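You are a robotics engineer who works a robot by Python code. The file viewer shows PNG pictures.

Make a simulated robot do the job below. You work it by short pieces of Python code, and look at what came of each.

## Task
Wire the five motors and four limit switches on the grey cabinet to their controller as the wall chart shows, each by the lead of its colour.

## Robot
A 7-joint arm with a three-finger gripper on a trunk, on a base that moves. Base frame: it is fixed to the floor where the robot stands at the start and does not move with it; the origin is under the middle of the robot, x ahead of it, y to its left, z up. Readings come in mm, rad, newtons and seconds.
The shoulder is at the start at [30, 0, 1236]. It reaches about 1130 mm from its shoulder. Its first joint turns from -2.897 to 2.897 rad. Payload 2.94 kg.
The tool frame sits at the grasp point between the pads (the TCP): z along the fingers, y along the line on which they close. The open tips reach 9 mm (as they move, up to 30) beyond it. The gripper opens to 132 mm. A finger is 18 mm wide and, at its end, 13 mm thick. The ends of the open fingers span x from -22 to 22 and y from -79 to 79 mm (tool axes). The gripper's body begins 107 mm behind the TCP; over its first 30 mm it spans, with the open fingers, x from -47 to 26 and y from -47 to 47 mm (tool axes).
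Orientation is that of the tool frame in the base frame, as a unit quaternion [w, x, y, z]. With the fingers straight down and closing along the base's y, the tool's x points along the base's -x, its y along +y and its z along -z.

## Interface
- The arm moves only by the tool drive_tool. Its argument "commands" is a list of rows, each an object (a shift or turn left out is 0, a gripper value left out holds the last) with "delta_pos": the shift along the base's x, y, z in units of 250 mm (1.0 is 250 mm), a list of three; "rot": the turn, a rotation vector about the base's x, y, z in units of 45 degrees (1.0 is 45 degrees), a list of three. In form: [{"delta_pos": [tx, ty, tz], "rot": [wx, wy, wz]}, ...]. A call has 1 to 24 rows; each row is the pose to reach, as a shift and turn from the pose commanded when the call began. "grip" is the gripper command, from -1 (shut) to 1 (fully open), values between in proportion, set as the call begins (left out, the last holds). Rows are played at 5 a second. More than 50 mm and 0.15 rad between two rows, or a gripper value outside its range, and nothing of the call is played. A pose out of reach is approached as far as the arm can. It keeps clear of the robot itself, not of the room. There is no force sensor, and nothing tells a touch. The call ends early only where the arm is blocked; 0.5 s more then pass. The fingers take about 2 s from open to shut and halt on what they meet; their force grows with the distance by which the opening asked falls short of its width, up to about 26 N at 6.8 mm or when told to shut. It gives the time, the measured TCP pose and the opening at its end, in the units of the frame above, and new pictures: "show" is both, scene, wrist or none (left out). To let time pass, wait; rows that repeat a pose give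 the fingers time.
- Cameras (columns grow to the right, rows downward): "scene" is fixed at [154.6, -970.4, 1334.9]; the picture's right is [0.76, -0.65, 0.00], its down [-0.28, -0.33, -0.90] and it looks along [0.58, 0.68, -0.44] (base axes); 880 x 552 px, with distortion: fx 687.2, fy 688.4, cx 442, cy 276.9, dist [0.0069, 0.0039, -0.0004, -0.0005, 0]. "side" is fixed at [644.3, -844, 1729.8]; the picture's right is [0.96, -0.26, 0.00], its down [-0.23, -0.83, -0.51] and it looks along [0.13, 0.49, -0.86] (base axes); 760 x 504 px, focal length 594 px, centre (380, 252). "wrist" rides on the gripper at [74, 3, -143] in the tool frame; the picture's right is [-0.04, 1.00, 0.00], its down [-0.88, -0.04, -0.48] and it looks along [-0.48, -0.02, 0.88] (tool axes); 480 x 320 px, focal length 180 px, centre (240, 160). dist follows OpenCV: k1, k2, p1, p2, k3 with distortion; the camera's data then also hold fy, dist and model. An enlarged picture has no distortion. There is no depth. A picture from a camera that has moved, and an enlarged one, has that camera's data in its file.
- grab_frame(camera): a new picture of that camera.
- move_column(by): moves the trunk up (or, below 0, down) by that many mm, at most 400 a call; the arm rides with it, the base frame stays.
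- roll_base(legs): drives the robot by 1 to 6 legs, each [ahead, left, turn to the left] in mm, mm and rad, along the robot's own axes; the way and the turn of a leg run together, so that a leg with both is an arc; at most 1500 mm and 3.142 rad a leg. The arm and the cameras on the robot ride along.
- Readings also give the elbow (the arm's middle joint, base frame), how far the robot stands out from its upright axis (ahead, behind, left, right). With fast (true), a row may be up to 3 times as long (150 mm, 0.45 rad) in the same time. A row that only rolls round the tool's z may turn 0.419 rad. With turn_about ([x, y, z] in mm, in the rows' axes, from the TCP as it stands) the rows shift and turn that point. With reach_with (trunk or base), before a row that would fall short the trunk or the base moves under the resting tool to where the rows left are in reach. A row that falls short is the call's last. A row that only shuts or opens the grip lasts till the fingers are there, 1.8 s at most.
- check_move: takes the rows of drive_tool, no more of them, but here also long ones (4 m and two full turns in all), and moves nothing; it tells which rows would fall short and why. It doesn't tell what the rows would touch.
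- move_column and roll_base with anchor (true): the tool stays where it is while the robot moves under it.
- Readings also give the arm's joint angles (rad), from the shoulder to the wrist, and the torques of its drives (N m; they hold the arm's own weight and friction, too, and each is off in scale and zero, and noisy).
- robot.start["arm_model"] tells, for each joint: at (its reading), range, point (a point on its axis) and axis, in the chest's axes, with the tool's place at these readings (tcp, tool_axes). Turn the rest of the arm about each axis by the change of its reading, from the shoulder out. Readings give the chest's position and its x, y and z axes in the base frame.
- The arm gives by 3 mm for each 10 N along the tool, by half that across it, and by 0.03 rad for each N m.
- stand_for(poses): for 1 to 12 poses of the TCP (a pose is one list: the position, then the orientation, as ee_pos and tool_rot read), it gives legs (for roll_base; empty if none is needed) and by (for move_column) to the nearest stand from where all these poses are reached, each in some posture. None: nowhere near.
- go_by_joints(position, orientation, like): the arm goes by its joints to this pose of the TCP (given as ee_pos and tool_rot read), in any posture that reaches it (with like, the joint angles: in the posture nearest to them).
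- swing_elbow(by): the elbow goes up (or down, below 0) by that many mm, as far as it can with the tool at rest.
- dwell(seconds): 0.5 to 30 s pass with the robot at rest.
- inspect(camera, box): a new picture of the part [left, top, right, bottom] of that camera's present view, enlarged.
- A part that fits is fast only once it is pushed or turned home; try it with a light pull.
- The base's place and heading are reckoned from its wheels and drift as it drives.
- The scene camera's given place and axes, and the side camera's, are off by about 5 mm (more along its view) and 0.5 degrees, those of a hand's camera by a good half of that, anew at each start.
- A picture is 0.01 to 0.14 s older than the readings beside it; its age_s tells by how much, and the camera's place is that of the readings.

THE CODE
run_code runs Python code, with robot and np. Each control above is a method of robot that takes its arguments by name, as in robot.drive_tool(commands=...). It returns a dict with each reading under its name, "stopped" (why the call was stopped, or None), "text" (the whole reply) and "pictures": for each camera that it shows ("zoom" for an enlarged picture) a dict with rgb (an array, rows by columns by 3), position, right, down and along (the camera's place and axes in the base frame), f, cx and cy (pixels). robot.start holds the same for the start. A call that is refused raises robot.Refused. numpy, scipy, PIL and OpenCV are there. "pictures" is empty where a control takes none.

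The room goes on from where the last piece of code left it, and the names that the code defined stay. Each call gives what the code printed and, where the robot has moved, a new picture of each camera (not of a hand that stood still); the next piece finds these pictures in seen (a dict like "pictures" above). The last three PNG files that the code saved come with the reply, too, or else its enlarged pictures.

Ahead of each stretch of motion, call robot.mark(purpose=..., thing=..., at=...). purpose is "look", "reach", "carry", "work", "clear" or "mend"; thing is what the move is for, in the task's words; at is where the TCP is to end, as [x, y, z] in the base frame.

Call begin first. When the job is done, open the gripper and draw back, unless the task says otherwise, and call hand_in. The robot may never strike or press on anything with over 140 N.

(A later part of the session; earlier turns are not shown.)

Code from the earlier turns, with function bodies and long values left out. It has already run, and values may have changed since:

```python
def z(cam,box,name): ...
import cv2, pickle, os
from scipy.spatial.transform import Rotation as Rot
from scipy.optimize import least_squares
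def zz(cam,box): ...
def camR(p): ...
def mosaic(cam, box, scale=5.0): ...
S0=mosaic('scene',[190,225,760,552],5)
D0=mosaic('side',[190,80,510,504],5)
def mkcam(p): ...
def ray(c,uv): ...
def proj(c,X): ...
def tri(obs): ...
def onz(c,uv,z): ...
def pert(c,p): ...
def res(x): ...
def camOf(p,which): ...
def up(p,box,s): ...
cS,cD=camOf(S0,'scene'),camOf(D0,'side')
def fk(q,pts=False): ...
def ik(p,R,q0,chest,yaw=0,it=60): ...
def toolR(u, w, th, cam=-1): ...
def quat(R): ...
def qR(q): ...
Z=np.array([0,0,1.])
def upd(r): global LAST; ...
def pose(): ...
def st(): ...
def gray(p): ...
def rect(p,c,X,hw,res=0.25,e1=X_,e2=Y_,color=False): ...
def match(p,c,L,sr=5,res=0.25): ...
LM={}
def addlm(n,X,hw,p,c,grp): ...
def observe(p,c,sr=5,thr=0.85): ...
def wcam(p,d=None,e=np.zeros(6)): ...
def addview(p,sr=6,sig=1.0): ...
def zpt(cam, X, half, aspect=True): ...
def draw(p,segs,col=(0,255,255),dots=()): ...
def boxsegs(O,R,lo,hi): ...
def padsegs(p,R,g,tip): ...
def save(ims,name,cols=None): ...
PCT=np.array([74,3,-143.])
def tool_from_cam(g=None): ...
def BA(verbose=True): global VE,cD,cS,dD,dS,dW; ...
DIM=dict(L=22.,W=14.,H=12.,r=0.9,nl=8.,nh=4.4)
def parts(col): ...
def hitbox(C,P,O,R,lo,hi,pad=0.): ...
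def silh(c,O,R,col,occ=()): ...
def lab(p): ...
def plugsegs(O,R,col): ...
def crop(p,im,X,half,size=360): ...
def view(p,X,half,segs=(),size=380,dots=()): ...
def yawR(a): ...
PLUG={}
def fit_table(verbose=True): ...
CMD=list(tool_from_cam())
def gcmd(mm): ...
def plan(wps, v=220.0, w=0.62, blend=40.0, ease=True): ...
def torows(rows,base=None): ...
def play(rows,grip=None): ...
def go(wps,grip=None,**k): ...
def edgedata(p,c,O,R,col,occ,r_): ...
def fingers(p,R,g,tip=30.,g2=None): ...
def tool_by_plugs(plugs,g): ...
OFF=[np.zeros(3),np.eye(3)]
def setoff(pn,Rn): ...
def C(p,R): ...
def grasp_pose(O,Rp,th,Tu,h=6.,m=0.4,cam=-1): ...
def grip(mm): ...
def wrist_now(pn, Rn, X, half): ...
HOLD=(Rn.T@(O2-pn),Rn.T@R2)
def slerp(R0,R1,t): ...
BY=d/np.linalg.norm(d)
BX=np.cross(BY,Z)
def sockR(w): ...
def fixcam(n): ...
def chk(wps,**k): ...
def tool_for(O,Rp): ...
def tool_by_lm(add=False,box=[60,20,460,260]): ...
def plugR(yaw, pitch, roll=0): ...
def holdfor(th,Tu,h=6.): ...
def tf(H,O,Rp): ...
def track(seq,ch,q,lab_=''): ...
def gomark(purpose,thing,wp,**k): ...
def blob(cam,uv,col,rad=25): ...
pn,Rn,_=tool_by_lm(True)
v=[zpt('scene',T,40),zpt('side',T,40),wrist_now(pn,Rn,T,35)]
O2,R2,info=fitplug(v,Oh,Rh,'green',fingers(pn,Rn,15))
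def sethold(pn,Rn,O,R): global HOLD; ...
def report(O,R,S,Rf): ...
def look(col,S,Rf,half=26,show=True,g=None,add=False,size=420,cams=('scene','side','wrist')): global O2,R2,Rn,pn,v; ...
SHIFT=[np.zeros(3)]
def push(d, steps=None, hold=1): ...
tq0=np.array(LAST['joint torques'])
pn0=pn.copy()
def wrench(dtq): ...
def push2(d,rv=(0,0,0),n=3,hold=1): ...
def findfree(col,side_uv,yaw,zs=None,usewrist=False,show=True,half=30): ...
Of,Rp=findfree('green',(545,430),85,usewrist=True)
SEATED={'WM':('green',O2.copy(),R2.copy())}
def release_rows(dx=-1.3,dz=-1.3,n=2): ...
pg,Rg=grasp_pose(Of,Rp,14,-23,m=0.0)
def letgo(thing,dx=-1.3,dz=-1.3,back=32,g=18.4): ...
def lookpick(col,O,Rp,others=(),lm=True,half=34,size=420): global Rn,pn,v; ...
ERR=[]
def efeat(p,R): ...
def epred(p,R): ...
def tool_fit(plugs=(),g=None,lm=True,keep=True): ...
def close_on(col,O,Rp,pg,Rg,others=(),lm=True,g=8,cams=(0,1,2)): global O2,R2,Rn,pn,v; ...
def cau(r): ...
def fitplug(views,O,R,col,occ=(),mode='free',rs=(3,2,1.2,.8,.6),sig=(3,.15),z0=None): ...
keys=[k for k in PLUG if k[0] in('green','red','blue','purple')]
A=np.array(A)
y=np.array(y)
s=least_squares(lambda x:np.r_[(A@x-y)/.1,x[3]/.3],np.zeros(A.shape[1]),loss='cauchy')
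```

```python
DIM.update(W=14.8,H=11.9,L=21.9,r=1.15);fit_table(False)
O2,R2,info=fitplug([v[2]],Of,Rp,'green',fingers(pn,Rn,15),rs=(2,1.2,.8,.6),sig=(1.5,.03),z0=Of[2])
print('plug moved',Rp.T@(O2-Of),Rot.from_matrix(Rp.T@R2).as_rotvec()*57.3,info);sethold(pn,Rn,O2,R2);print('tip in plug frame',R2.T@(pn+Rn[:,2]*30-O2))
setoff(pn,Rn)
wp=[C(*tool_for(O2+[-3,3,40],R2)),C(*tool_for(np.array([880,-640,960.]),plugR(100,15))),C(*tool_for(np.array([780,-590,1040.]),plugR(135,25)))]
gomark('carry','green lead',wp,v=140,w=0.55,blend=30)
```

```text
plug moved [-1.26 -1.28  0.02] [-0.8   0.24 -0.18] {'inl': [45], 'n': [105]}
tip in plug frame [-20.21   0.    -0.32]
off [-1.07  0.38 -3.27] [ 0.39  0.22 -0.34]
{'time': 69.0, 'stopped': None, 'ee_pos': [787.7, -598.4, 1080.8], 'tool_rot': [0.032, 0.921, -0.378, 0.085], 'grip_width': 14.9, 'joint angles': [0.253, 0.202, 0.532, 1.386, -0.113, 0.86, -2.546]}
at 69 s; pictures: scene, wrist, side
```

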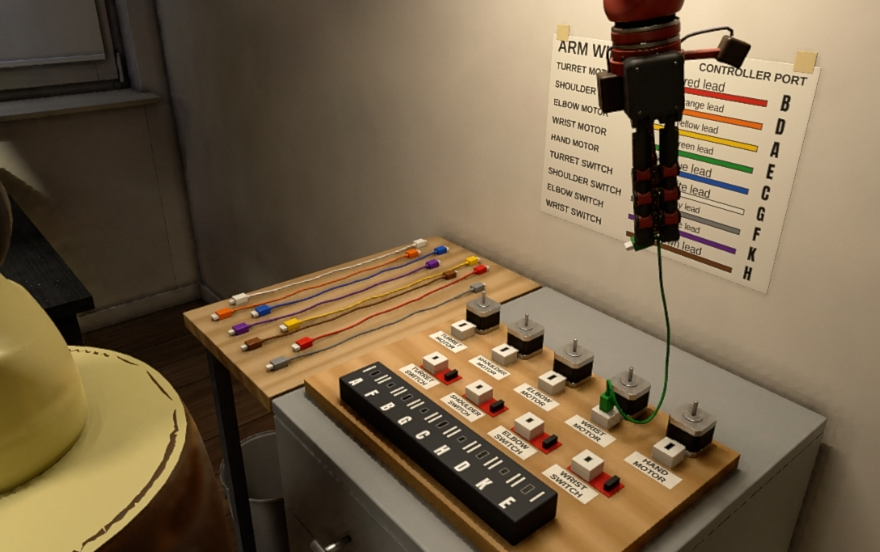

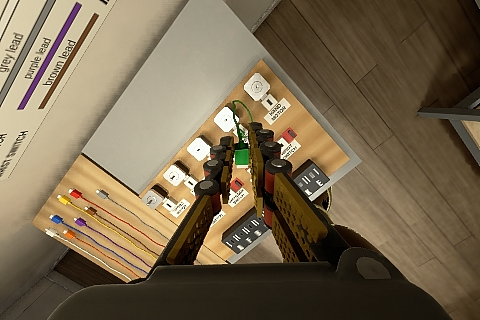

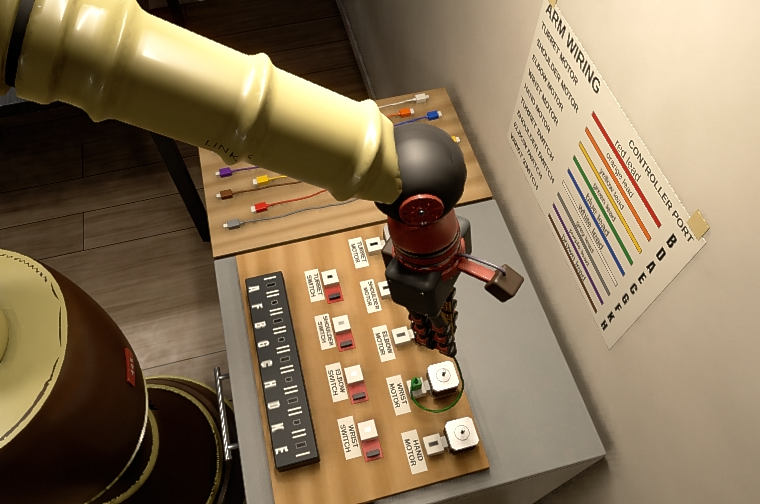

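```python
def look(col,S,Rf,half=26,show=True,size=400,cams=(0,1,2),others=(),sig=(2,.06),rs=(2,1.2,.8,.6)):
    global pn,Rn,O2,R2,v
    pn,Rn=tool_fit(list(others))
    Oh,Rh=pn+Rn@HOLD[0],Rn@HOLD[1];T=Oh-4*Rh[:,0]
    v=[zpt('scene',T,35),zpt('side',T,35),wrist_now(pn,Rn,T,30)]
    occ=fingers(pn,Rn,LAST['grip_width'])
    if S is not None: occ=occ+[(S,np.array([BX,BY,Z]).T,(-13,-13,-18),(13,13,-.4))]
    O2,R2,info=fitplug([v[i] for i in cams],Oh,Rh,col,occ,rs=rs,sig=sig)
    print('in-hand change',Rh.T@(O2-Oh),Rot.from_matrix(Rh.T@R2).as_rotvec()*57.3,info,'tip',R2.T@(pn+Rn[:,2]*30-O2))
    if S is not None: report(O2,R2,S,Rf)
    if show: save([view(q,T,h,plugsegs(O2,R2,col),size) for q,h in zip(v,(half,half,half*.9))],'a')
S=LM['E']['X'];R0_=plugR(135,25);Rf=sockR(BY);OFF[0]=np.array([-3.,3,-3]);OFF[1]=np.eye(3)
wp=[C(*tool_for(np.array([670,-690,1000.]),slerp(R0_,Rf,.45))),C(*tool_for(np.array([610,-690,915.]),slerp(R0_,Rf,.9))),C(*tool_for(S+[0,-8,55],Rf)),C(*tool_for(S+[0,0,26],Rf))]
gomark('carry','green lead',wp,v=120,w=0.6,blend=25)
look('green',S,Rf,half=36,sig=(3,.08),rs=(3,2,1.2,.8,.6))
```

```text
{'time': 73.8, 'stopped': None, 'ee_pos': [583.9, -595.5, 889.0], 'tool_rot': [-0.434, -0.556, 0.564, -0.429], 'grip_width': 14.9, 'joint angles': [-0.183, 0.192, 1.374, 1.279, -1.304, 1.381, -0.291]}
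plugs 0 0/0 lm 5 shift [-0.17  2.63 -2.45] pred [ 0.53  1.98 -2.47] rot [ 0.01  0.04 -0.03]
in-hand change [ 0.17 -0.3  -0.62] [-1.63 -1.95  0.17] {'inl': [26, 90, 53], 'n': [130, 106, 111]} tip [-20.36   0.34   1.  ]
nose tip off [-0.28  1.7  16.74] front face [-0.24  1.4  24.74] rot [2.13 0.21 1.37]
at 74 s; pictures: scene, wrist, side, a.png
```

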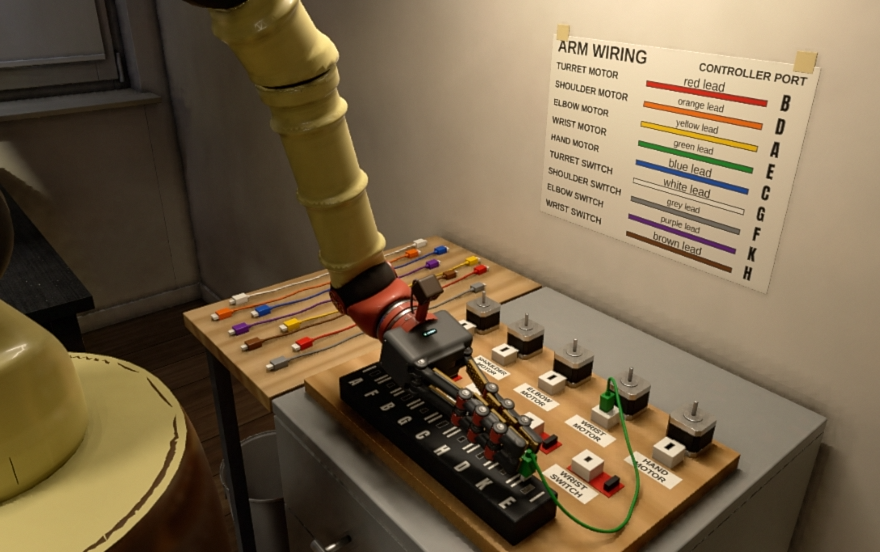

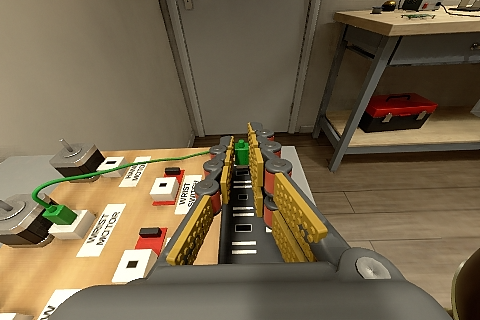

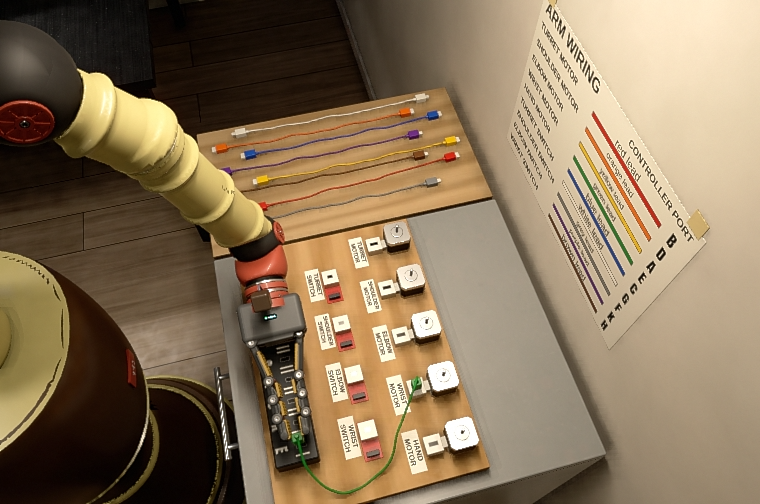

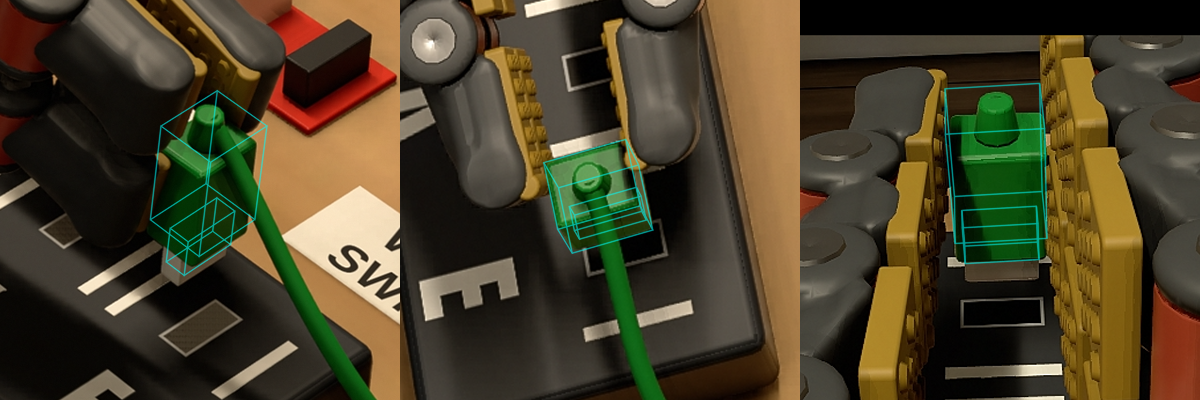

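```python
def fitmulti(views,O,R,col,occ,offs,sig=(2,.06),**k):
    best=None
    for d in offs:
        Oa,Ra,info=fitplug(views,O+R@np.array(d,float),R,col,occ,sig=sig,**k);s=sum(info['inl'])
        if best is None or s>best[0]: best=(s,Oa,Ra,info)
    return best[1:]
def look(col,S,Rf,half=26,show=True,size=400,cams=(0,1,2),others=(),sig=(2,.06),offs=((0,0,0),(2.5,0,0),(-2.5,0,0))):
    global pn,Rn,O2,R2,v
    pn,Rn=tool_fit(list(others))
    Oh,Rh=pn+Rn@HOLD[0],Rn@HOLD[1];T=Oh-4*Rh[:,0]
    v=[zpt('scene',T,35),zpt('side',T,35),wrist_now(pn,Rn,T,30)]
    occ=fingers(pn,Rn,LAST['grip_width'])
    if S is not None: occ=occ+[(S,np.array([BX,BY,Z]).T,(-13,-13,-18),(13,13,-.4))]
    O2,R2,info=fitmulti([v[i] for i in cams],Oh,Rh,col,occ,offs,rs=(2,1.5,1,.7,.6),sig=sig)
    print('in-hand change',Rh.T@(O2-Oh),Rot.from_matrix(Rh.T@R2).as_rotvec()*57.3,info,'tip',R2.T@(pn+Rn[:,2]*30-O2))
    if S is not None: report(O2,R2,S,Rf)
    if show: save([view(q,T,h,plugsegs(O2,R2,col),size) for q,h in zip(v,(half,half,half*.9))],'a')
look('green',S,Rf,offs=[(d,0,0) for d in(0,2.5,5,7)])
```

```text
plugs 0 0/0 lm 5 shift [-0.2   2.66 -2.45] pred [ 0.31  2.2  -2.52] rot [ 0.01  0.04 -0.04]
in-hand change [ 4.14 -0.24  0.46] [-0.52 -2.2  -0.49] {'inl': [119, 98, 101], 'n': [130, 106, 101]} tip [-24.36   0.03   0.16]
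nose tip off [-0.24  2.85 12.77] front face [-0.31  2.52 20.76] rot [ 2.35 -0.46  0.24]
at 74 s; pictures: a.png
```

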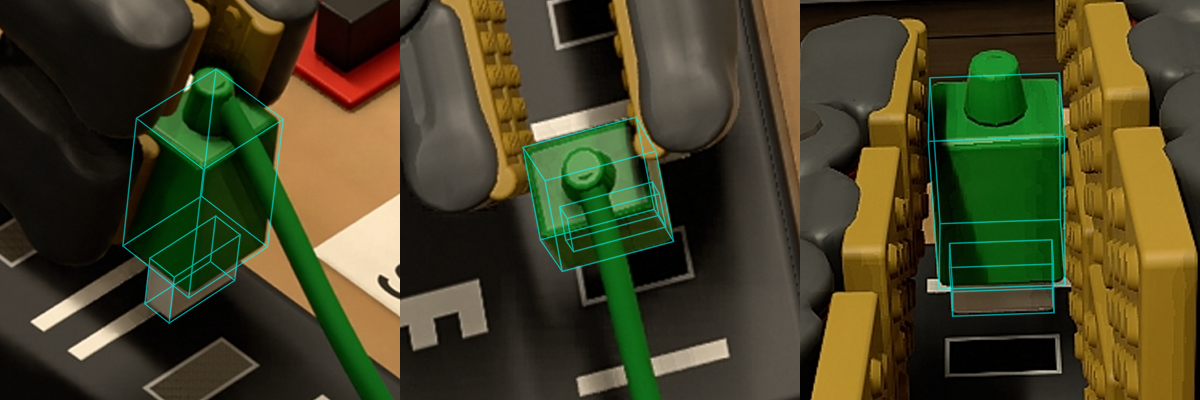

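```python
def align(col,S,Rf,**k):
    sethold(pn,Rn,O2,R2);setoff(pn,Rn)
    h=(O2-S)[2]
    gomark('carry',col+' lead',[C(*tool_for(S+[0,0,max(10.5,10.5+(h-10.5)*.4)],Rf)),C(*tool_for(S+[0,0,10.5],Rf))],v=25,blend=2)
    look(col,S,Rf,offs=[(0,0,0)],**k)
def rotx(a): return Rot.from_rotvec(BX*np.radians(a)).as_matrix()
align('green',S,rotx(.8)@Rf)
```

```text
off [-3.37  4.97 -4.01] [ 0.17  0.08 -0.28]
{'time': 75.2, 'stopped': None, 'ee_pos': [583.4, -598.9, 878.1], 'tool_rot': [-0.444, -0.552, 0.557, -0.434], 'grip_width': 14.9, 'joint angles': [-0.18, 0.243, 1.377, 1.246, -1.314, 1.4, -0.278]}
plugs 0 0/0 lm 7 shift [-1.02  3.14 -3.62] pred [ 0.21  2.36 -2.59] rot [ 0.06  0.16 -0.15]
in-hand change [-0.05  0.05 -0.07] [0.33 0.36 0.11] {'inl': [115, 86, 87], 'n': [132, 106, 101]} tip [-24.32   0.03   0.08]
nose tip off [-1.1  -1.26  2.41] front face [-1.08 -1.35 10.41] rot [-0.17  0.19 -0.09]
at 75 s; pictures: scene, wrist, side, a.png
```

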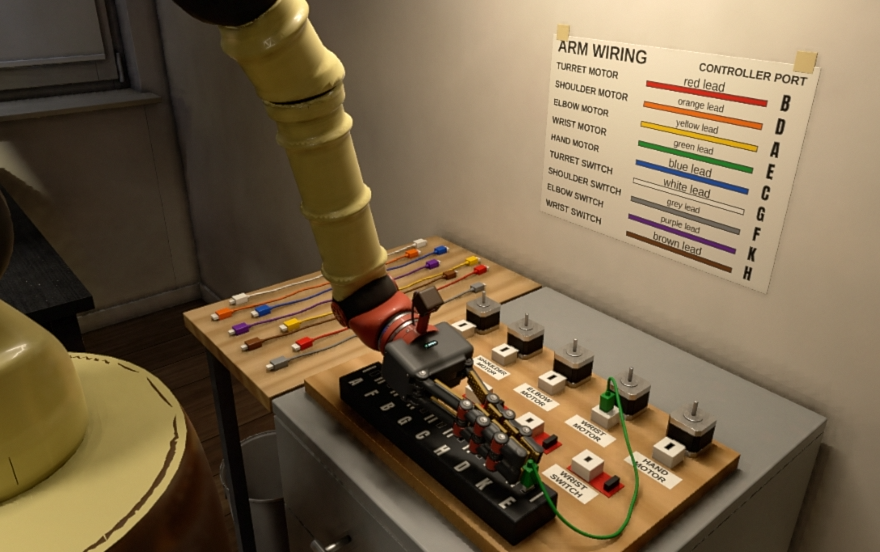

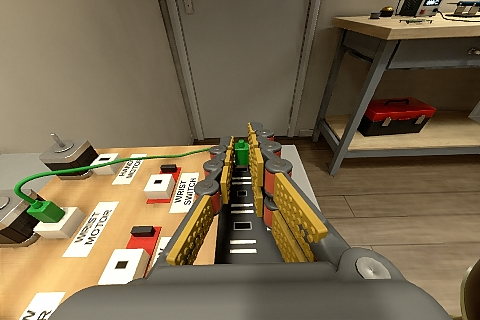

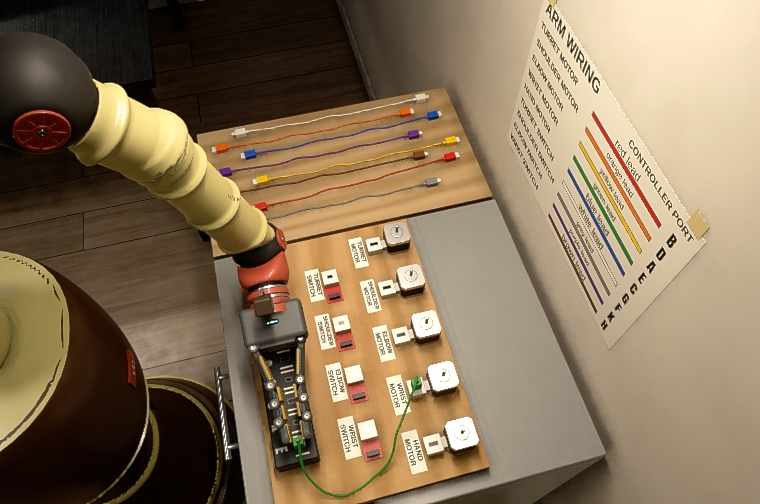

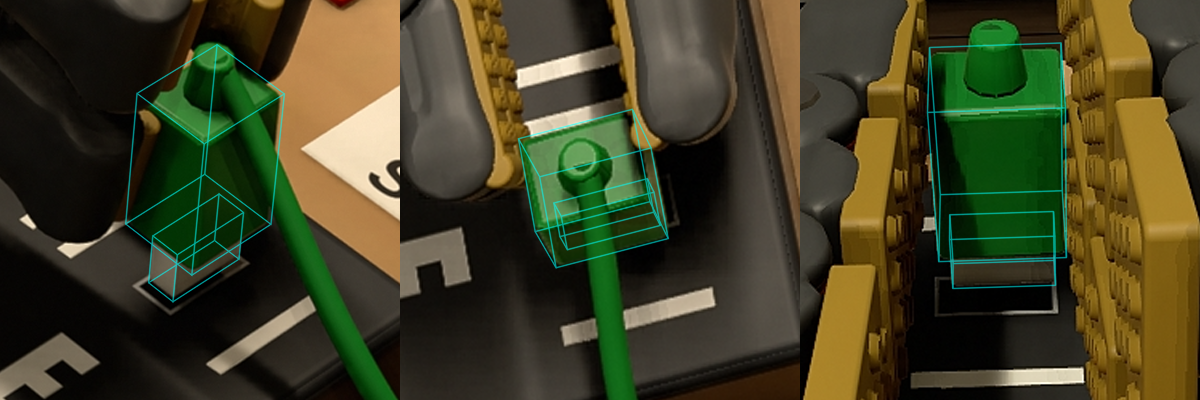

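```python
def insert(col,S,Rf,over=7.5,**k):
    global tq0,pn0
    sethold(pn,Rn,O2,R2);e=O2+8*R2[:,0]-S
    robot.mark(purpose='work',thing=col+' lead',at=[float(a) for a in pn-[0,0,e[2]+8]])
    tq0=np.array(LAST['joint torques']);pn0=pn.copy();p0,R0=CMD;l=np.array([-e[0],-e[1],0])
    play([(p0+l-[0,0,d],R0) for d in((e[2]-1.2)*.5,e[2]-1.2,e[2]+1.2,e[2]+3.2)])
    look(col,S,Rf,offs=[(0,0,0)],show=False,**k);e2=O2+8*R2[:,0]-S;print('force',wrench(np.array(LAST['joint torques'])-tq0))
    if e2[2]>-1.5 or np.abs(e2[:2]).max()>1.0:
        look(col,S,Rf,offs=[(0,0,0),(-2,0,0)],**k);print('NOT ENTERED');return False
    push2([0,-.9,-(8-3.2+over)],(1.0,0,0),n=4,hold=1)
    look(col,S,Rf,offs=[(0,0,0),(-1.5,0,0)],**k);print('force',wrench(np.array(LAST['joint torques'])-tq0),'hand moved',pn-pn0)
    return (O2-S)[2]<.45
print(insert('green',S,Rf))
```

```text
plugs 0 0/0 lm 7 shift [ 0.18  2.91 -3.51] pred [-0.04  2.56 -2.86] rot [ 0.1   0.04 -0.14]
in-hand change [ 0.13 -0.18  0.45] [ 0.3  -1.19 -0.49] {'inl': [82, 90, 114], 'n': [100, 106, 131]} tip [-24.45   0.     0.13]
nose tip off [ 0.49 -0.31 -1.43] front face [ 0.44 -0.52  6.57] rot [ 1.47 -0.38 -0.48]
force [-1.07 -2.8   3.92]
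plugs 0 0/0 lm 7 shift [ 0.19  2.92 -3.52] pred [-0.01  2.63 -2.98] rot [ 0.09  0.04 -0.15]
in-hand change [ 0.13 -0.17  0.45] [ 0.35 -1.24 -0.44] {'inl': [82, 92, 109], 'n': [100, 106, 131]} tip [-24.45   0.01   0.15]
nose tip off [ 0.48 -0.3  -1.43] front face [ 0.43 -0.51  6.56] rot [ 1.51 -0.34 -0.53]
NOT ENTERED
False
at 76 s; pictures: scene, wrist, side, a.png
```

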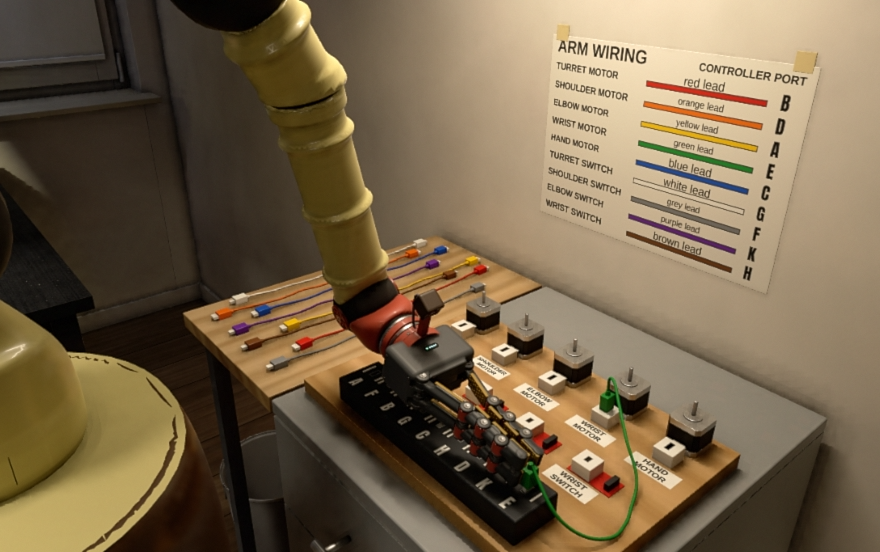

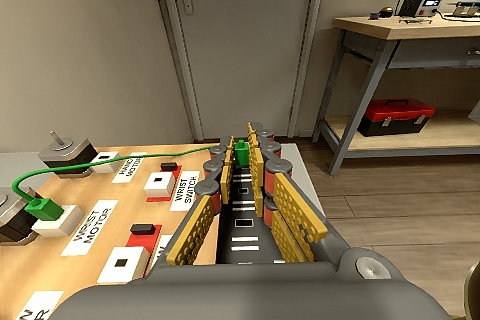

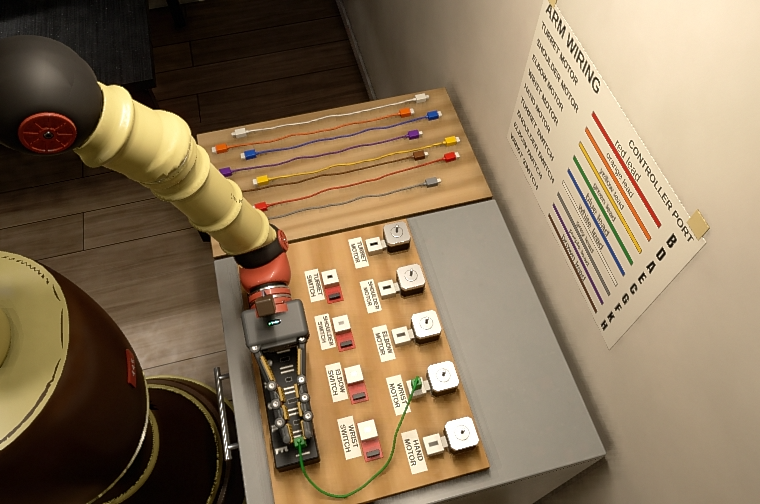

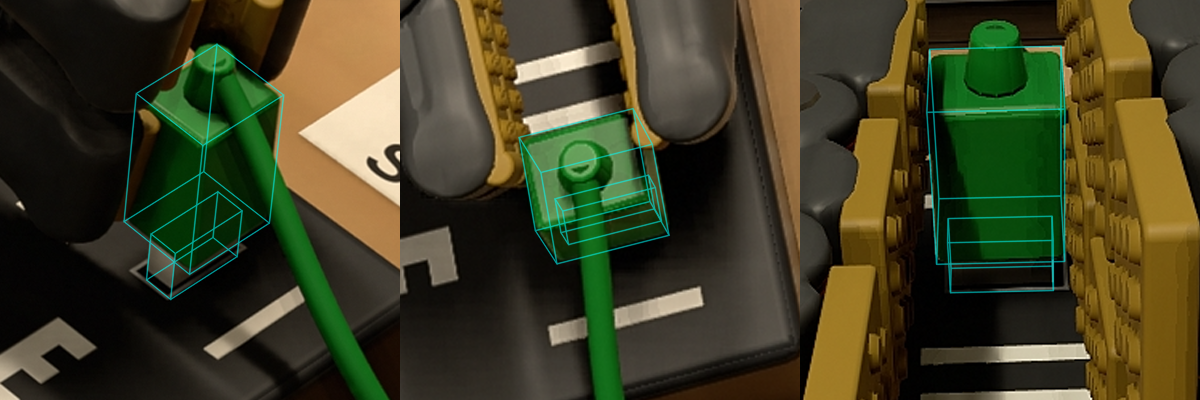

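```python
push2([-.3,0,-12.3],(0.8,0,0),n=4,hold=1)
look('green',S,Rf,offs=[(0,0,0),(-1.5,0,0)]);print('force',wrench(np.array(LAST['joint torques'])-tq0),'hand moved',pn-pn0);st()
print('body low edge',(pn+Rn@[-47,0,-107]-S))
```

```text
plugs 0 0/0 lm 7 shift [-0.07  2.72 -3.55] pred [ 0.03  2.69 -3.09] rot [ 0.06  0.1  -0.1 ]
in-hand change [-0.   -0.15 -0.3 ] [ 0.83  1.01 -0.64] {'inl': [42, 82, 94], 'n': [88, 109, 118]} tip [-24.31  -0.09  -0.05]
nose tip off [ 0.34 -0.66 -8.2 ] front face [ 0.26 -0.52 -0.2 ] rot [-1.   -0.56 -1.03]
force [-2.88 -0.96 20.43] hand moved [  1.19   1.46 -10.92]
{'time': 77.7, 'stopped': None, 'ee_pos': [584.7, -597.1, 866.6], 'tool_rot': [-0.447, -0.548, 0.556, -0.436], 'grip_width': 15.3, 'joint angles': [-0.182, 0.29, 1.375, 1.211, -1.316, 1.407, -0.267]}
body low edge [  3.08 143.83   8.59]
at 78 s; pictures: scene, wrist, side, a.png
```

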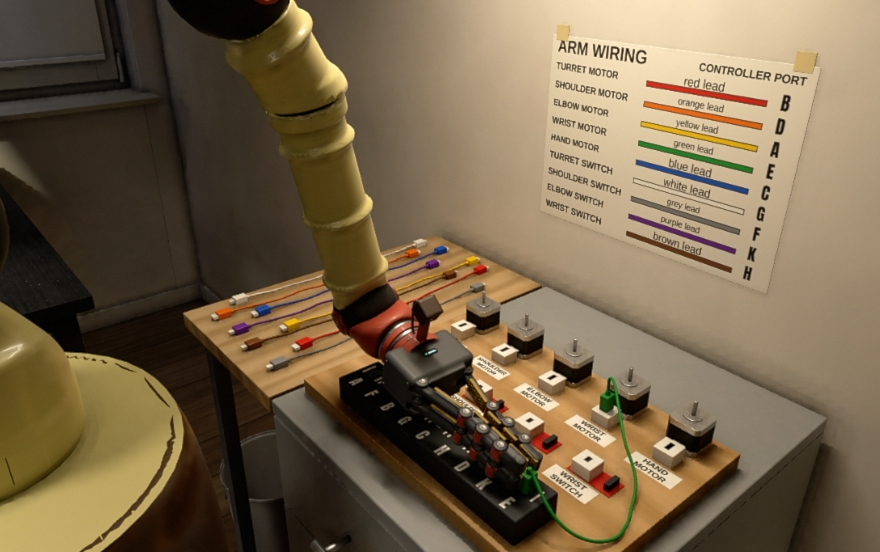

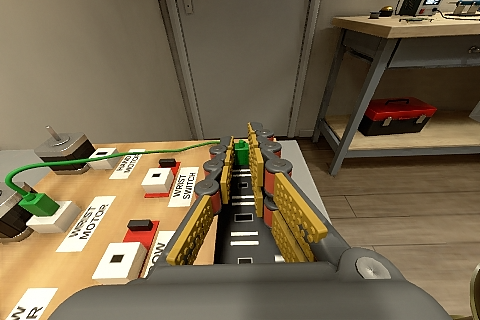

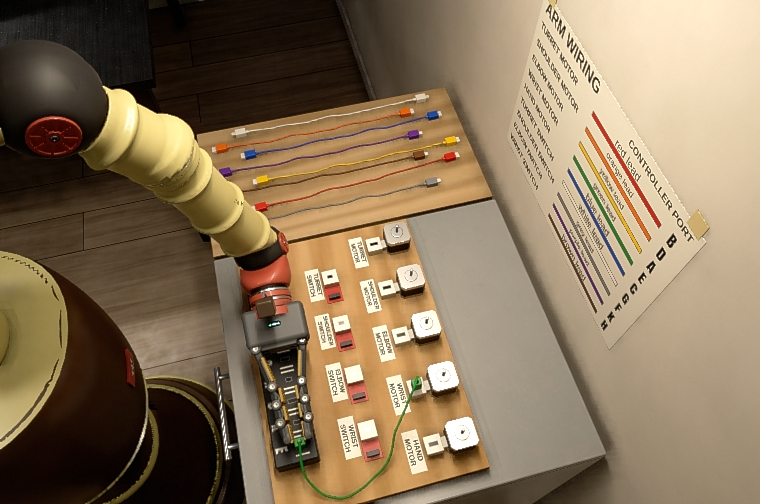

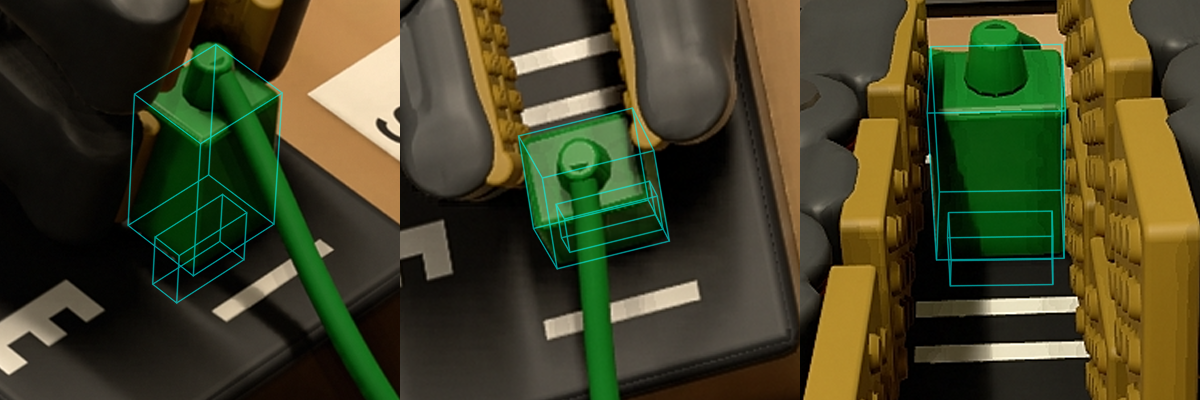

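```python
def plan(wps,v=220.,w=0.68,blend=40.,ta=0.4):
    pts=[(CMD[0],CMD[1])]+[(np.array(a[0],float),a[1]) for a in wps];vs=[a[2] if len(a)>2 else v for a in wps]
    P=[];Q=[];S=[];s=0
    for (p0,R0),(p1,R1),vv in zip(pts[:-1],pts[1:],vs):
        rv=Rot.from_matrix(R1@R0.T).as_rotvec();T=max(np.linalg.norm(p1-p0)/vv,np.linalg.norm(rv)/w,1e-3)
        n=max(int(T/0.005),2)
        for t in np.arange(n)/n:
            P.append(p0+(p1-p0)*t);Q.append(Rot.from_rotvec(rv*t).as_matrix()@R0);S.append(s+T*t)
        s+=T
    P.append(pts[-1][0]);Q.append(pts[-1][1]);S.append(s);P=np.array(P);Q=np.array(Q);S=np.array(S)
    n=max(int(np.ceil((max(s,ta if ta>.5 else 0)+ta)/0.2-1e-6)),1);T=n*.2;ta=min(ta,T/2);rows=[]
    for i in range(1,n+1):
        t=i*.2;vm=s/(T-ta);x=.5*vm*t*t/ta if t<ta else (s-.5*vm*(T-t)**2/ta if t>T-ta else vm*(t-ta/2))
        h=max(min(blend/v,x,s-x),0);g=np.linspace(x-h,x+h,15)
        pp=np.array([np.interp(g,S,P[:,k]) for k in range(3)]).mean(1);js=np.clip(np.searchsorted(S,g),0,len(S)-1)
        rows.append((pp,Rot.from_matrix(Q[js]).mean().as_matrix()))
    rows[-1]=pts[-1];return rows
def st(): print('t',LAST['time'],LAST['stopped'] or '','g',LAST['grip_width'],'q',np.round(LAST['joint angles'],2))
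def Cv(p,R,v): return C(p,R)+(v,)
def tug(col,name,S,Rf):
    sag=(pn-OFF2[0]-CMD[0])[2] if False else ZCMD[0]
    p0,R0=CMD;robot.mark(purpose='work',thing=col+' lead',at=[float(a) for a in pn])
    R1=rotx(-.8)@R0;piv=p0+R0@HOLD[0];p1=piv+rotx(-.8)@(p0-piv)
    play([(p1+[0,0,(sag+1.8)*.5],R1),(p1+[0,0,sag+1.8],R1)])
    look(col,S,Rf,offs=[(0,0,0)],show=False);print('pull',wrench(np.array(LAST['joint torques'])-tq0))
    ok=(O2-S)[2]<.5
    if ok: SEATED[name]=(col,O2.copy(),R2.copy())
    return ok
def autooff(p,R):
    # expected true-minus-commanded offset at a pose
    OFF[0]=BIAS[0]+epred(p,R);OFF[1]=np.eye(3)
def learnbias(): BIAS[0]=.5*BIAS[0]+.5*(tool_from_cam()[0]-CMD[0])
ZCMD=[7.0];BIAS=[np.array([-3.3,1.2,-.5])]
def to_near(col,th=14,Tu=-23):
    global pg,Rg,Of,Rp
    Of,Rp=PLUG[col,0];pg,Rg=grasp_pose(Of,Rp,th,Tu,m=0.0);p0,R0=CMD;autooff(pg,Rg)
    wp=[(p0+[0,25,75],slerp(R0,Rg,.12)),C(pg+[15,-40,120],slerp(R0,Rg,.88)),Cv(pg-Rg[:,2]*40,Rg,150),Cv(pg-Rg[:,2]*20,Rg,60)]
    gomark('reach',col+' lead',wp,grip=23,v=220,blend=40)
    lookpick(col,Of,Rp,others(col),lm=False,half=30,size=360)
DONE={'green'}
def others(col): return [(k[0],)+PLUG[k] for k in PLUG if k[0] not in DONE and k[0]!=col and k[1]==0]
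if tug('green','E',S,Rf):
    letgo('green lead',dx=0,dz=-1.5,g=20);to_near('purple')
```

```text
plugs 0 0/0 lm 7 shift [-0.06  2.8  -3.18] pred [ 0.01  2.67 -3.09] rot [ 0.06  0.07 -0.16]
in-hand change [-0.37 -0.15 -0.07] [ 1.4   0.82 -0.58] {'inl': [43, 88, 88], 'n': [88, 107, 120]} tip [-23.94  -0.06  -0.2 ]
nose tip off [ 0.34 -0.39 -7.91] front face [ 0.29 -0.39  0.09] rot [-0.   -0.36 -1.63]
pull [ 0.7  -3.96 -6.09]
t 85.1  g 23.0 q [-0.67  0.39  0.84  1.27  0.21  0.84 -2.6 ]
plugs 8 139/1337 lm 0 shift [ 2.99 -2.71 -1.57] pred [ 3.78 -2.47 -1.68] rot [-0.06 -0.04  0.09]
at 85 s; pictures: scene, wrist, side, a.png
```

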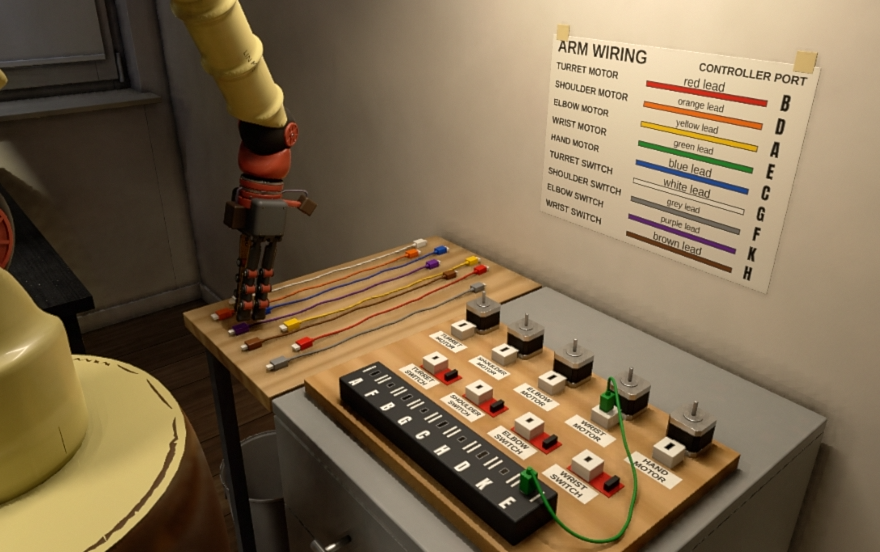

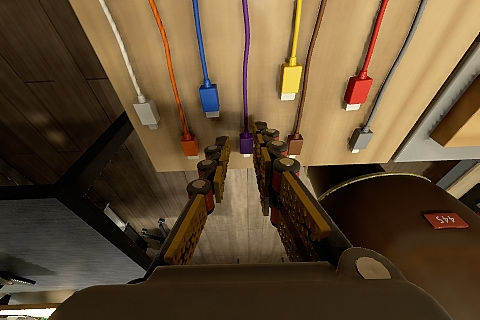

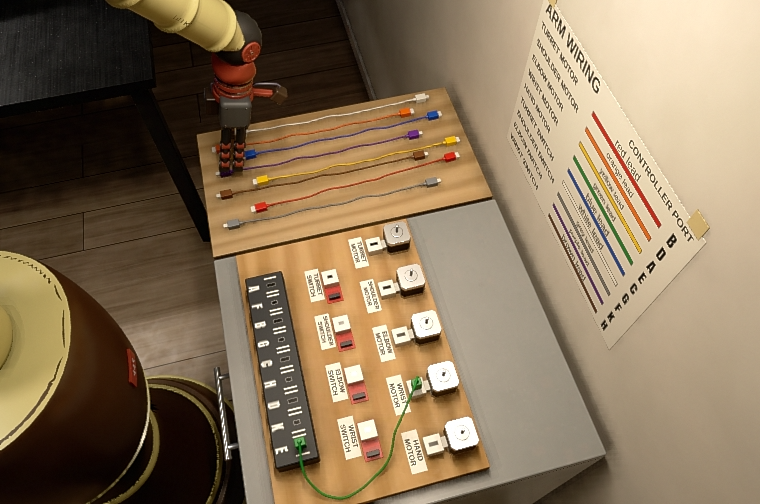

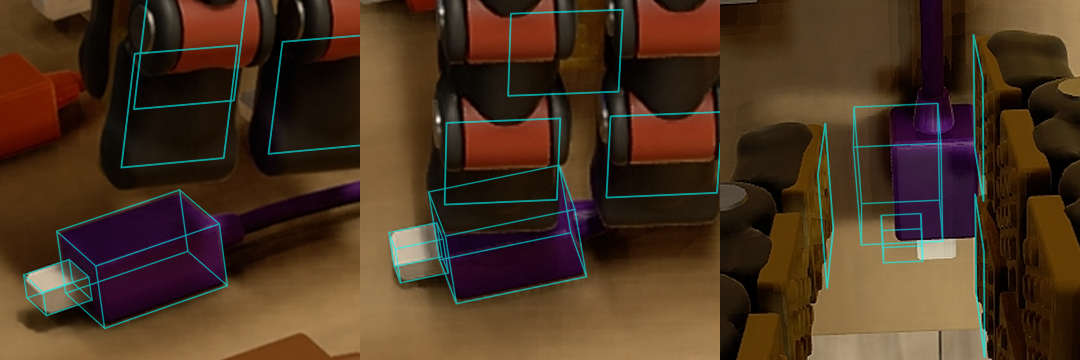

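```python
ERR.pop()
def edgescore(p,c,O,R,col,occ):
    P,N,I=silh(c,O,R,col,occ)
    if len(P)<3: return 0
    Pw=O+P@R.T;Nw=N@R.T;a=proj(c,Pw-.7*Nw).astype(np.float32)-.5;b=proj(c,Pw+.7*Nw).astype(np.float32)-.5
    L=lab(p);f=lambda q:cv2.remap(L,q[None,:,0],q[None,:,1],cv2.INTER_LINEAR,borderMode=cv2.BORDER_REPLICATE)[0]*[.6,1,1]
    return np.minimum(np.linalg.norm(f(a)-f(b),axis=1),20).sum()
def tool_fit(plugs=(),g=None,lm=True,keep=True,e0=None,span=9):
    g=g or LAST['grip_width']
    g0=robot.grab_frame(camera='wrist')['pictures']['wrist'];p0,R0=tool_from_cam(g0);c0=wcam(g0);vs=[]
    if e0 is None: e0=epred(p0,R0)
    for col,O,R in plugs:
        uv=proj(c0,O)
        if (O-c0['C'])@c0['R'][2]>50 and 20<uv[0]<460 and 20<uv[1]<255: vs.append((col,O,R,zpt('wrist',O-8*R[:,0]-e0,26)))
    Wm=mosaic('wrist',[0,0,480,264],4) if lm else None
    o=observe(Wm,wcam(Wm,None,np.r_[e0,0,0,0]),6,.88) if lm else {}
    X=np.array([LM[n]['X'] for n in o]).reshape(-1,3);uv=np.array([m[0] for m in o.values()]).reshape(-1,2)
    starts=[e0]
    if len(o)<4 and vs and span:
        G=[e0+a*R0[:,0]+b*R0[:,1] for a in np.arange(-span,span+.1,1.) for b in np.arange(-span,span+.1,1.)]
        sc=[sum(edgescore(p,wcam(p,None,np.r_[e,0,0,0]),O,R,col,()) for col,O,R,p in vs[:4]) for e in G];starts=[]
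        for i in np.argsort(sc)[::-1]:
            if all(np.linalg.norm(G[i]-s)>1.9 for s in starts): starts.append(G[i])
            if len(starts)==3: break
    best=None
    for s0 in starts:
        e=np.r_[s0,0,0,0]
        for r_ in(2,1.5,1,.7):
            occ=fingers(p0+e[:3],R0,g)
            D=[(p,edgedata(p,wcam(p,None,e),O,R,col,occ,r_)) for col,O,R,p in vs];D=[d for d in D if d[1] is not None]
            def res(e):
                r=[cau(((proj(wcam(p,None,e),Pw)-tg)*n).sum(1)/.3)*w*.5 for p,(Pw,tg,n,w) in D]
                if len(o): r.append(cau((proj(wcam(Wm,None,e),X)-uv).ravel()/1.)*2)
                return np.concatenate(r+[(e[:3]-e0)/[2.5,2.5,1.0],e[3:]/.002])
            s=least_squares(res,e,x_scale=[1,1,1,.003,.003,.003]);e=s.x
        sc=sum(((np.abs(((proj(wcam(p,None,e),Pw)-tg)*n).sum(1))<.25)&(w>.3)).sum() for p,(Pw,tg,n,w) in D)
        if best is None or sc>best[0]: best=(sc,e,s,sum(len(d[1][0]) for d in D))
    sc,e,s,nn=best
    Rn=Rot.from_rotvec(e[3:]).as_matrix()@R0;pn=g0['position']+e[:3]-Rn@PCT
    print('plugs',len(vs),f'{sc}/{nn}','lm',len(o),'shift',pn-p0,'pred',e0,'rot',e[3:]*57.3)
    SHIFT[0]=pn-p0
    if keep and (len(o)>=5 or (len(vs)>=2 and sc>.4*nn)):
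        if not any(np.linalg.norm(a-p0)<15 and np.abs(b-R0).max()<.1 for a,b,c in ERR[-6:]): ERR.append((p0,R0,pn-p0))
    return pn,Rn
def epred(p,R):
    # nearest-neighbour blend of past reading errors
    d=np.array([(np.linalg.norm(p-a)/150)**2+(Rot.from_matrix(R@b.T).magnitude()/.5)**2 for a,b,c in ERR]);w=1/(d+.02)**2*np.linspace(.5,1,len(d))
    return (np.array([c for a,b,c in ERR])*w[:,None]).sum(0)/w.sum()
lookpick('purple',Of,Rp,others('purple'),lm=False,half=30,size=360);print('err (u,v,z)',Rp.T@(pn-pg))
```

```text
plugs 8 1162/1337 lm 0 shift [ 2.33  3.53 -2.66] pred [ 1.06  1.19 -2.64] rot [-0.04  0.04 -0.  ]
err (u,v,z) [-2.37 -5.72 19.01]
at 85 s; pictures: a.png
```

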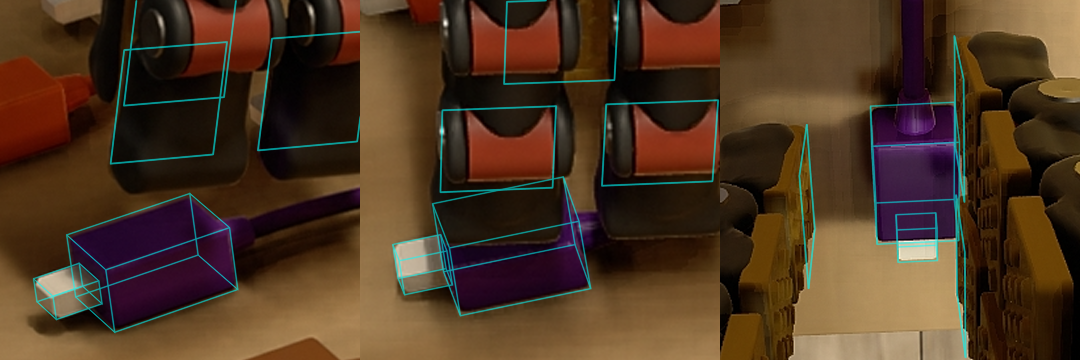

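```python
def pick(col,oth,lm=False,g=8):
    global pn,Rn,O2,R2,v
    setoff(pn,Rn)
    gomark('reach',col+' lead',[C(pg-Rg[:,2]*11,Rg),C(pg,Rg)],v=35,blend=2)
    pn,Rn=tool_fit([(col,Of,Rp)]+list(oth),lm=lm,e0=SHIFT[0],span=3)
    err=Rp.T@(pn-pg);print('err (u,v,z)',err)
    if np.abs(err).max()>3.5: 
        lookpick(col,Of,Rp,oth,lm=lm);return False
    setoff(pn,Rn);play([C(pg,Rg)]*2,grip=g);w=grip(g);print('width',w)
    pn,Rn=tool_fit(list(oth),lm=lm,keep=False,e0=SHIFT[0],span=0)
    T=Of-11*Rp[:,0];v=[zpt('scene',T,30),zpt('side',T,30),wrist_now(pn,Rn,T,25)]
    Oe=Of+Rp[:,1]*(Rp[:,1]@(pn+Rn[:,2]*30-Of))
    O2,R2,info=fitmulti([v[2]],Oe,Rp,col,fingers(pn,Rn,w),[(0,0,0),(1.5,0,0),(-1.5,0,0)],rs=(1.5,1,.7,.6),sig=(1.,.03),z0=Of[2])
    print('plug moved',Rp.T@(O2-Of),Rot.from_matrix(Rp.T@R2).as_rotvec()*57.3,info);sethold(pn,Rn,O2,R2)
    print('tip in plug frame',R2.T@(pn+Rn[:,2]*30-O2));setoff(pn,Rn)
    save([view(q,T,24,plugsegs(O2,R2,col),300) for q in v],'a')
    return 11<w<16
pick('purple',others('purple'))
```

```text
off [-1.9   4.49 -2.57] [-0.31  0.23 -0.12]
t 86.6  g 23.1 q [-0.66  0.41  0.86  1.27  0.22  0.8  -2.62]
plugs 8 1165/1348 lm 0 shift [ 4.32  4.19 -1.69] pred [ 2.33  3.53 -2.66] rot [0.   0.07 0.02]
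err (u,v,z) [-1.74  0.36  1.68]
off [-0.17  4.1  -0.89] [-0.12  0.37 -0.28]
width 15.3
plugs 7 1057/1250 lm 0 shift [ 3.03  2.2  -1.34] pred [ 4.32  4.19 -1.69] rot [0.01 0.11 0.17]
plug moved [0.43 0.95 0.  ] [0.4  0.43 0.15] {'inl': [140], 'n': [144]}
tip in plug frame [-23.71   0.02  -0.08]
off [ 0.02  3.33 -0.08] [-0.31  0.22  0.07]
at 88 s; pictures: scene, wrist, side, a.png
```

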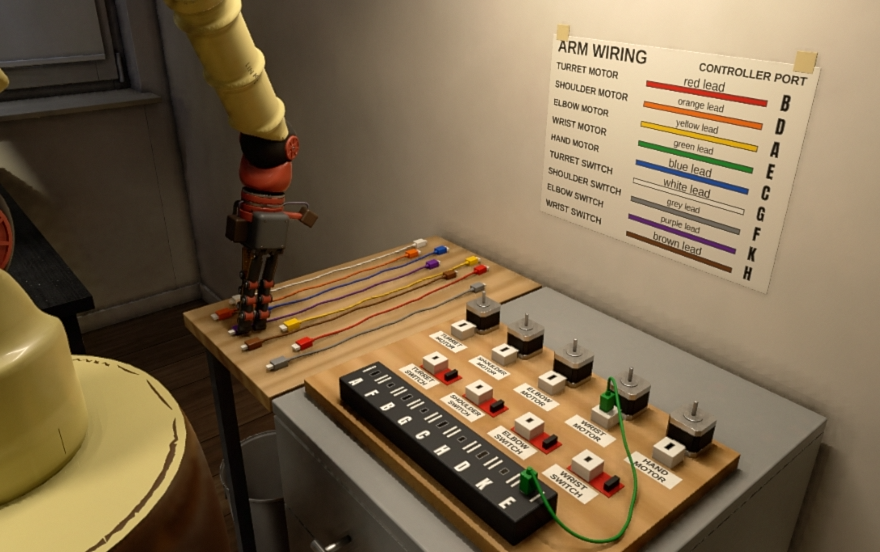

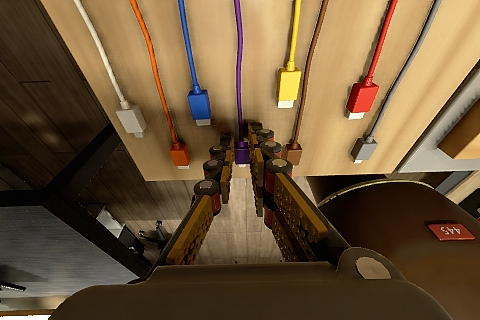

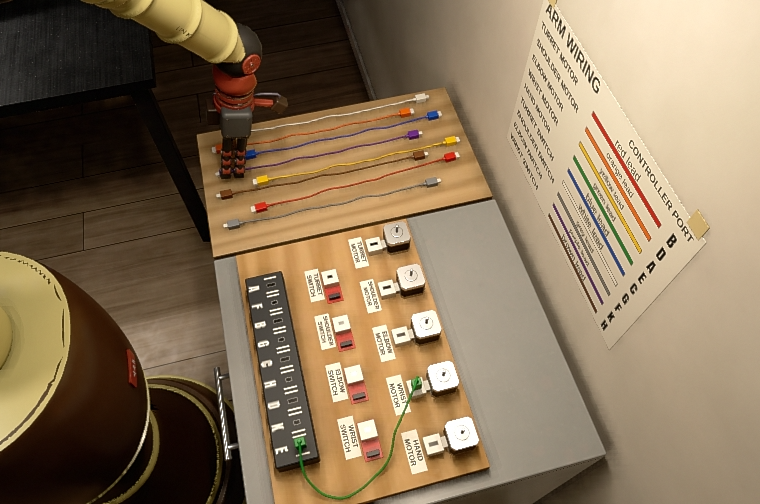

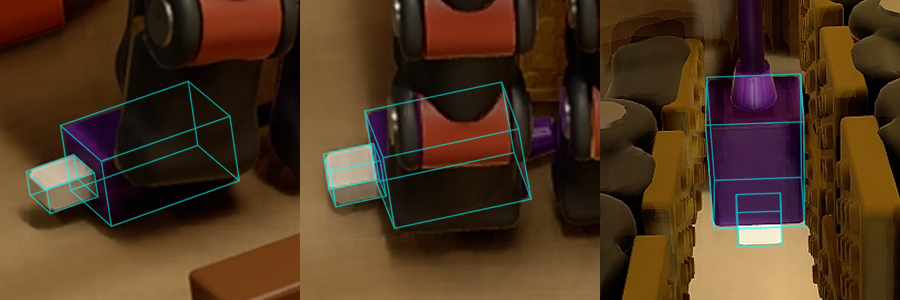

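```python
def tailpose(T,Rp_): return tool_for(np.array(T,float)+29*Rp_[:,0],Rp_)
def peel(col,land,yaw=160):
    Ofar,Rfar=PLUG[col,1];tf_=Ofar-29*Rfar[:,0];t0=O2-29*R2[:,0];y0=np.degrees(np.arctan2(R2[1,0],R2[0,0]))%360
    L=np.linalg.norm(tf_-t0);d=(t0-tf_)/L;wp=[Cv(*tailpose(t0+[2,0,25],R2),90)]
    for a,r,pt in((25,L-10,8),(50,L-12,20),(72,L-10,32)):
        wp.append(C(*tailpose(tf_+r*(np.cos(np.radians(a))*d+np.sin(np.radians(a))*Z),plugR(y0-a/72*8,pt))))
    xh=min(tf_[0]+8,955)
    wp+=[Cv(*tailpose([xh-12,tf_[1],780+L+8],plugR(y0-10,42)),170),Cv(*tailpose([xh,tf_[1],1212],plugR(y0-10,45)),110)]
    gomark('carry',col+' lead',wp,v=210,blend=35)
    OFF[0]=BIAS[0]+[2,0,-2.5]
    gomark('carry',col+' lead',[C(*tailpose([land[0],land[1],1205],plugR(yaw,45)))],v=240,ta=1.15,blend=1)
HSV={'purple':lambda h,s,v:(h>135)&(h<172)&(s>90),'green':lambda h,s,v:(h>40)&(h<80)&(s>90),'blue':lambda h,s,v:(h>95)&(h<125)&(s>90),
     'red':lambda h,s,v:((h<5)|(h>175))&(s>170),'orange':lambda h,s,v:(h>6)&(h<15)&(s>200)&(v>70),'yellow':lambda h,s,v:(h>18)&(h<30)&(s>200),'brown':lambda h,s,v:(h>6)&(h<16)&(s>165)&(v<130)}
def hangview(half=55):
    global Xh,hv
    pn,Rn=tool_from_cam();Xh=pn+Rn@HOLD[0]-29*(Rn@HOLD[1])[:,0]-[0,0,382]
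    hv=[zpt('scene',Xh,half+5),zpt('side',Xh,half+5)];save([view(q,Xh,half,(),440,dots=[Xh]) for q in hv],'a');print('expected',Xh)
peel('purple',(990,-520));hangview()
```

```text
t 92.7  g 15.3 q [-0.56  0.46  0.39  0.83 -0.4   1.08 -2.26]
t 97.2  g 15.3 q [ 0.08  0.35  0.41  1.   -0.17  0.87 -2.8 ]
expected [ 987.52 -520.73  823.45]
at 98 s; pictures: scene, wrist, side, a.png
```

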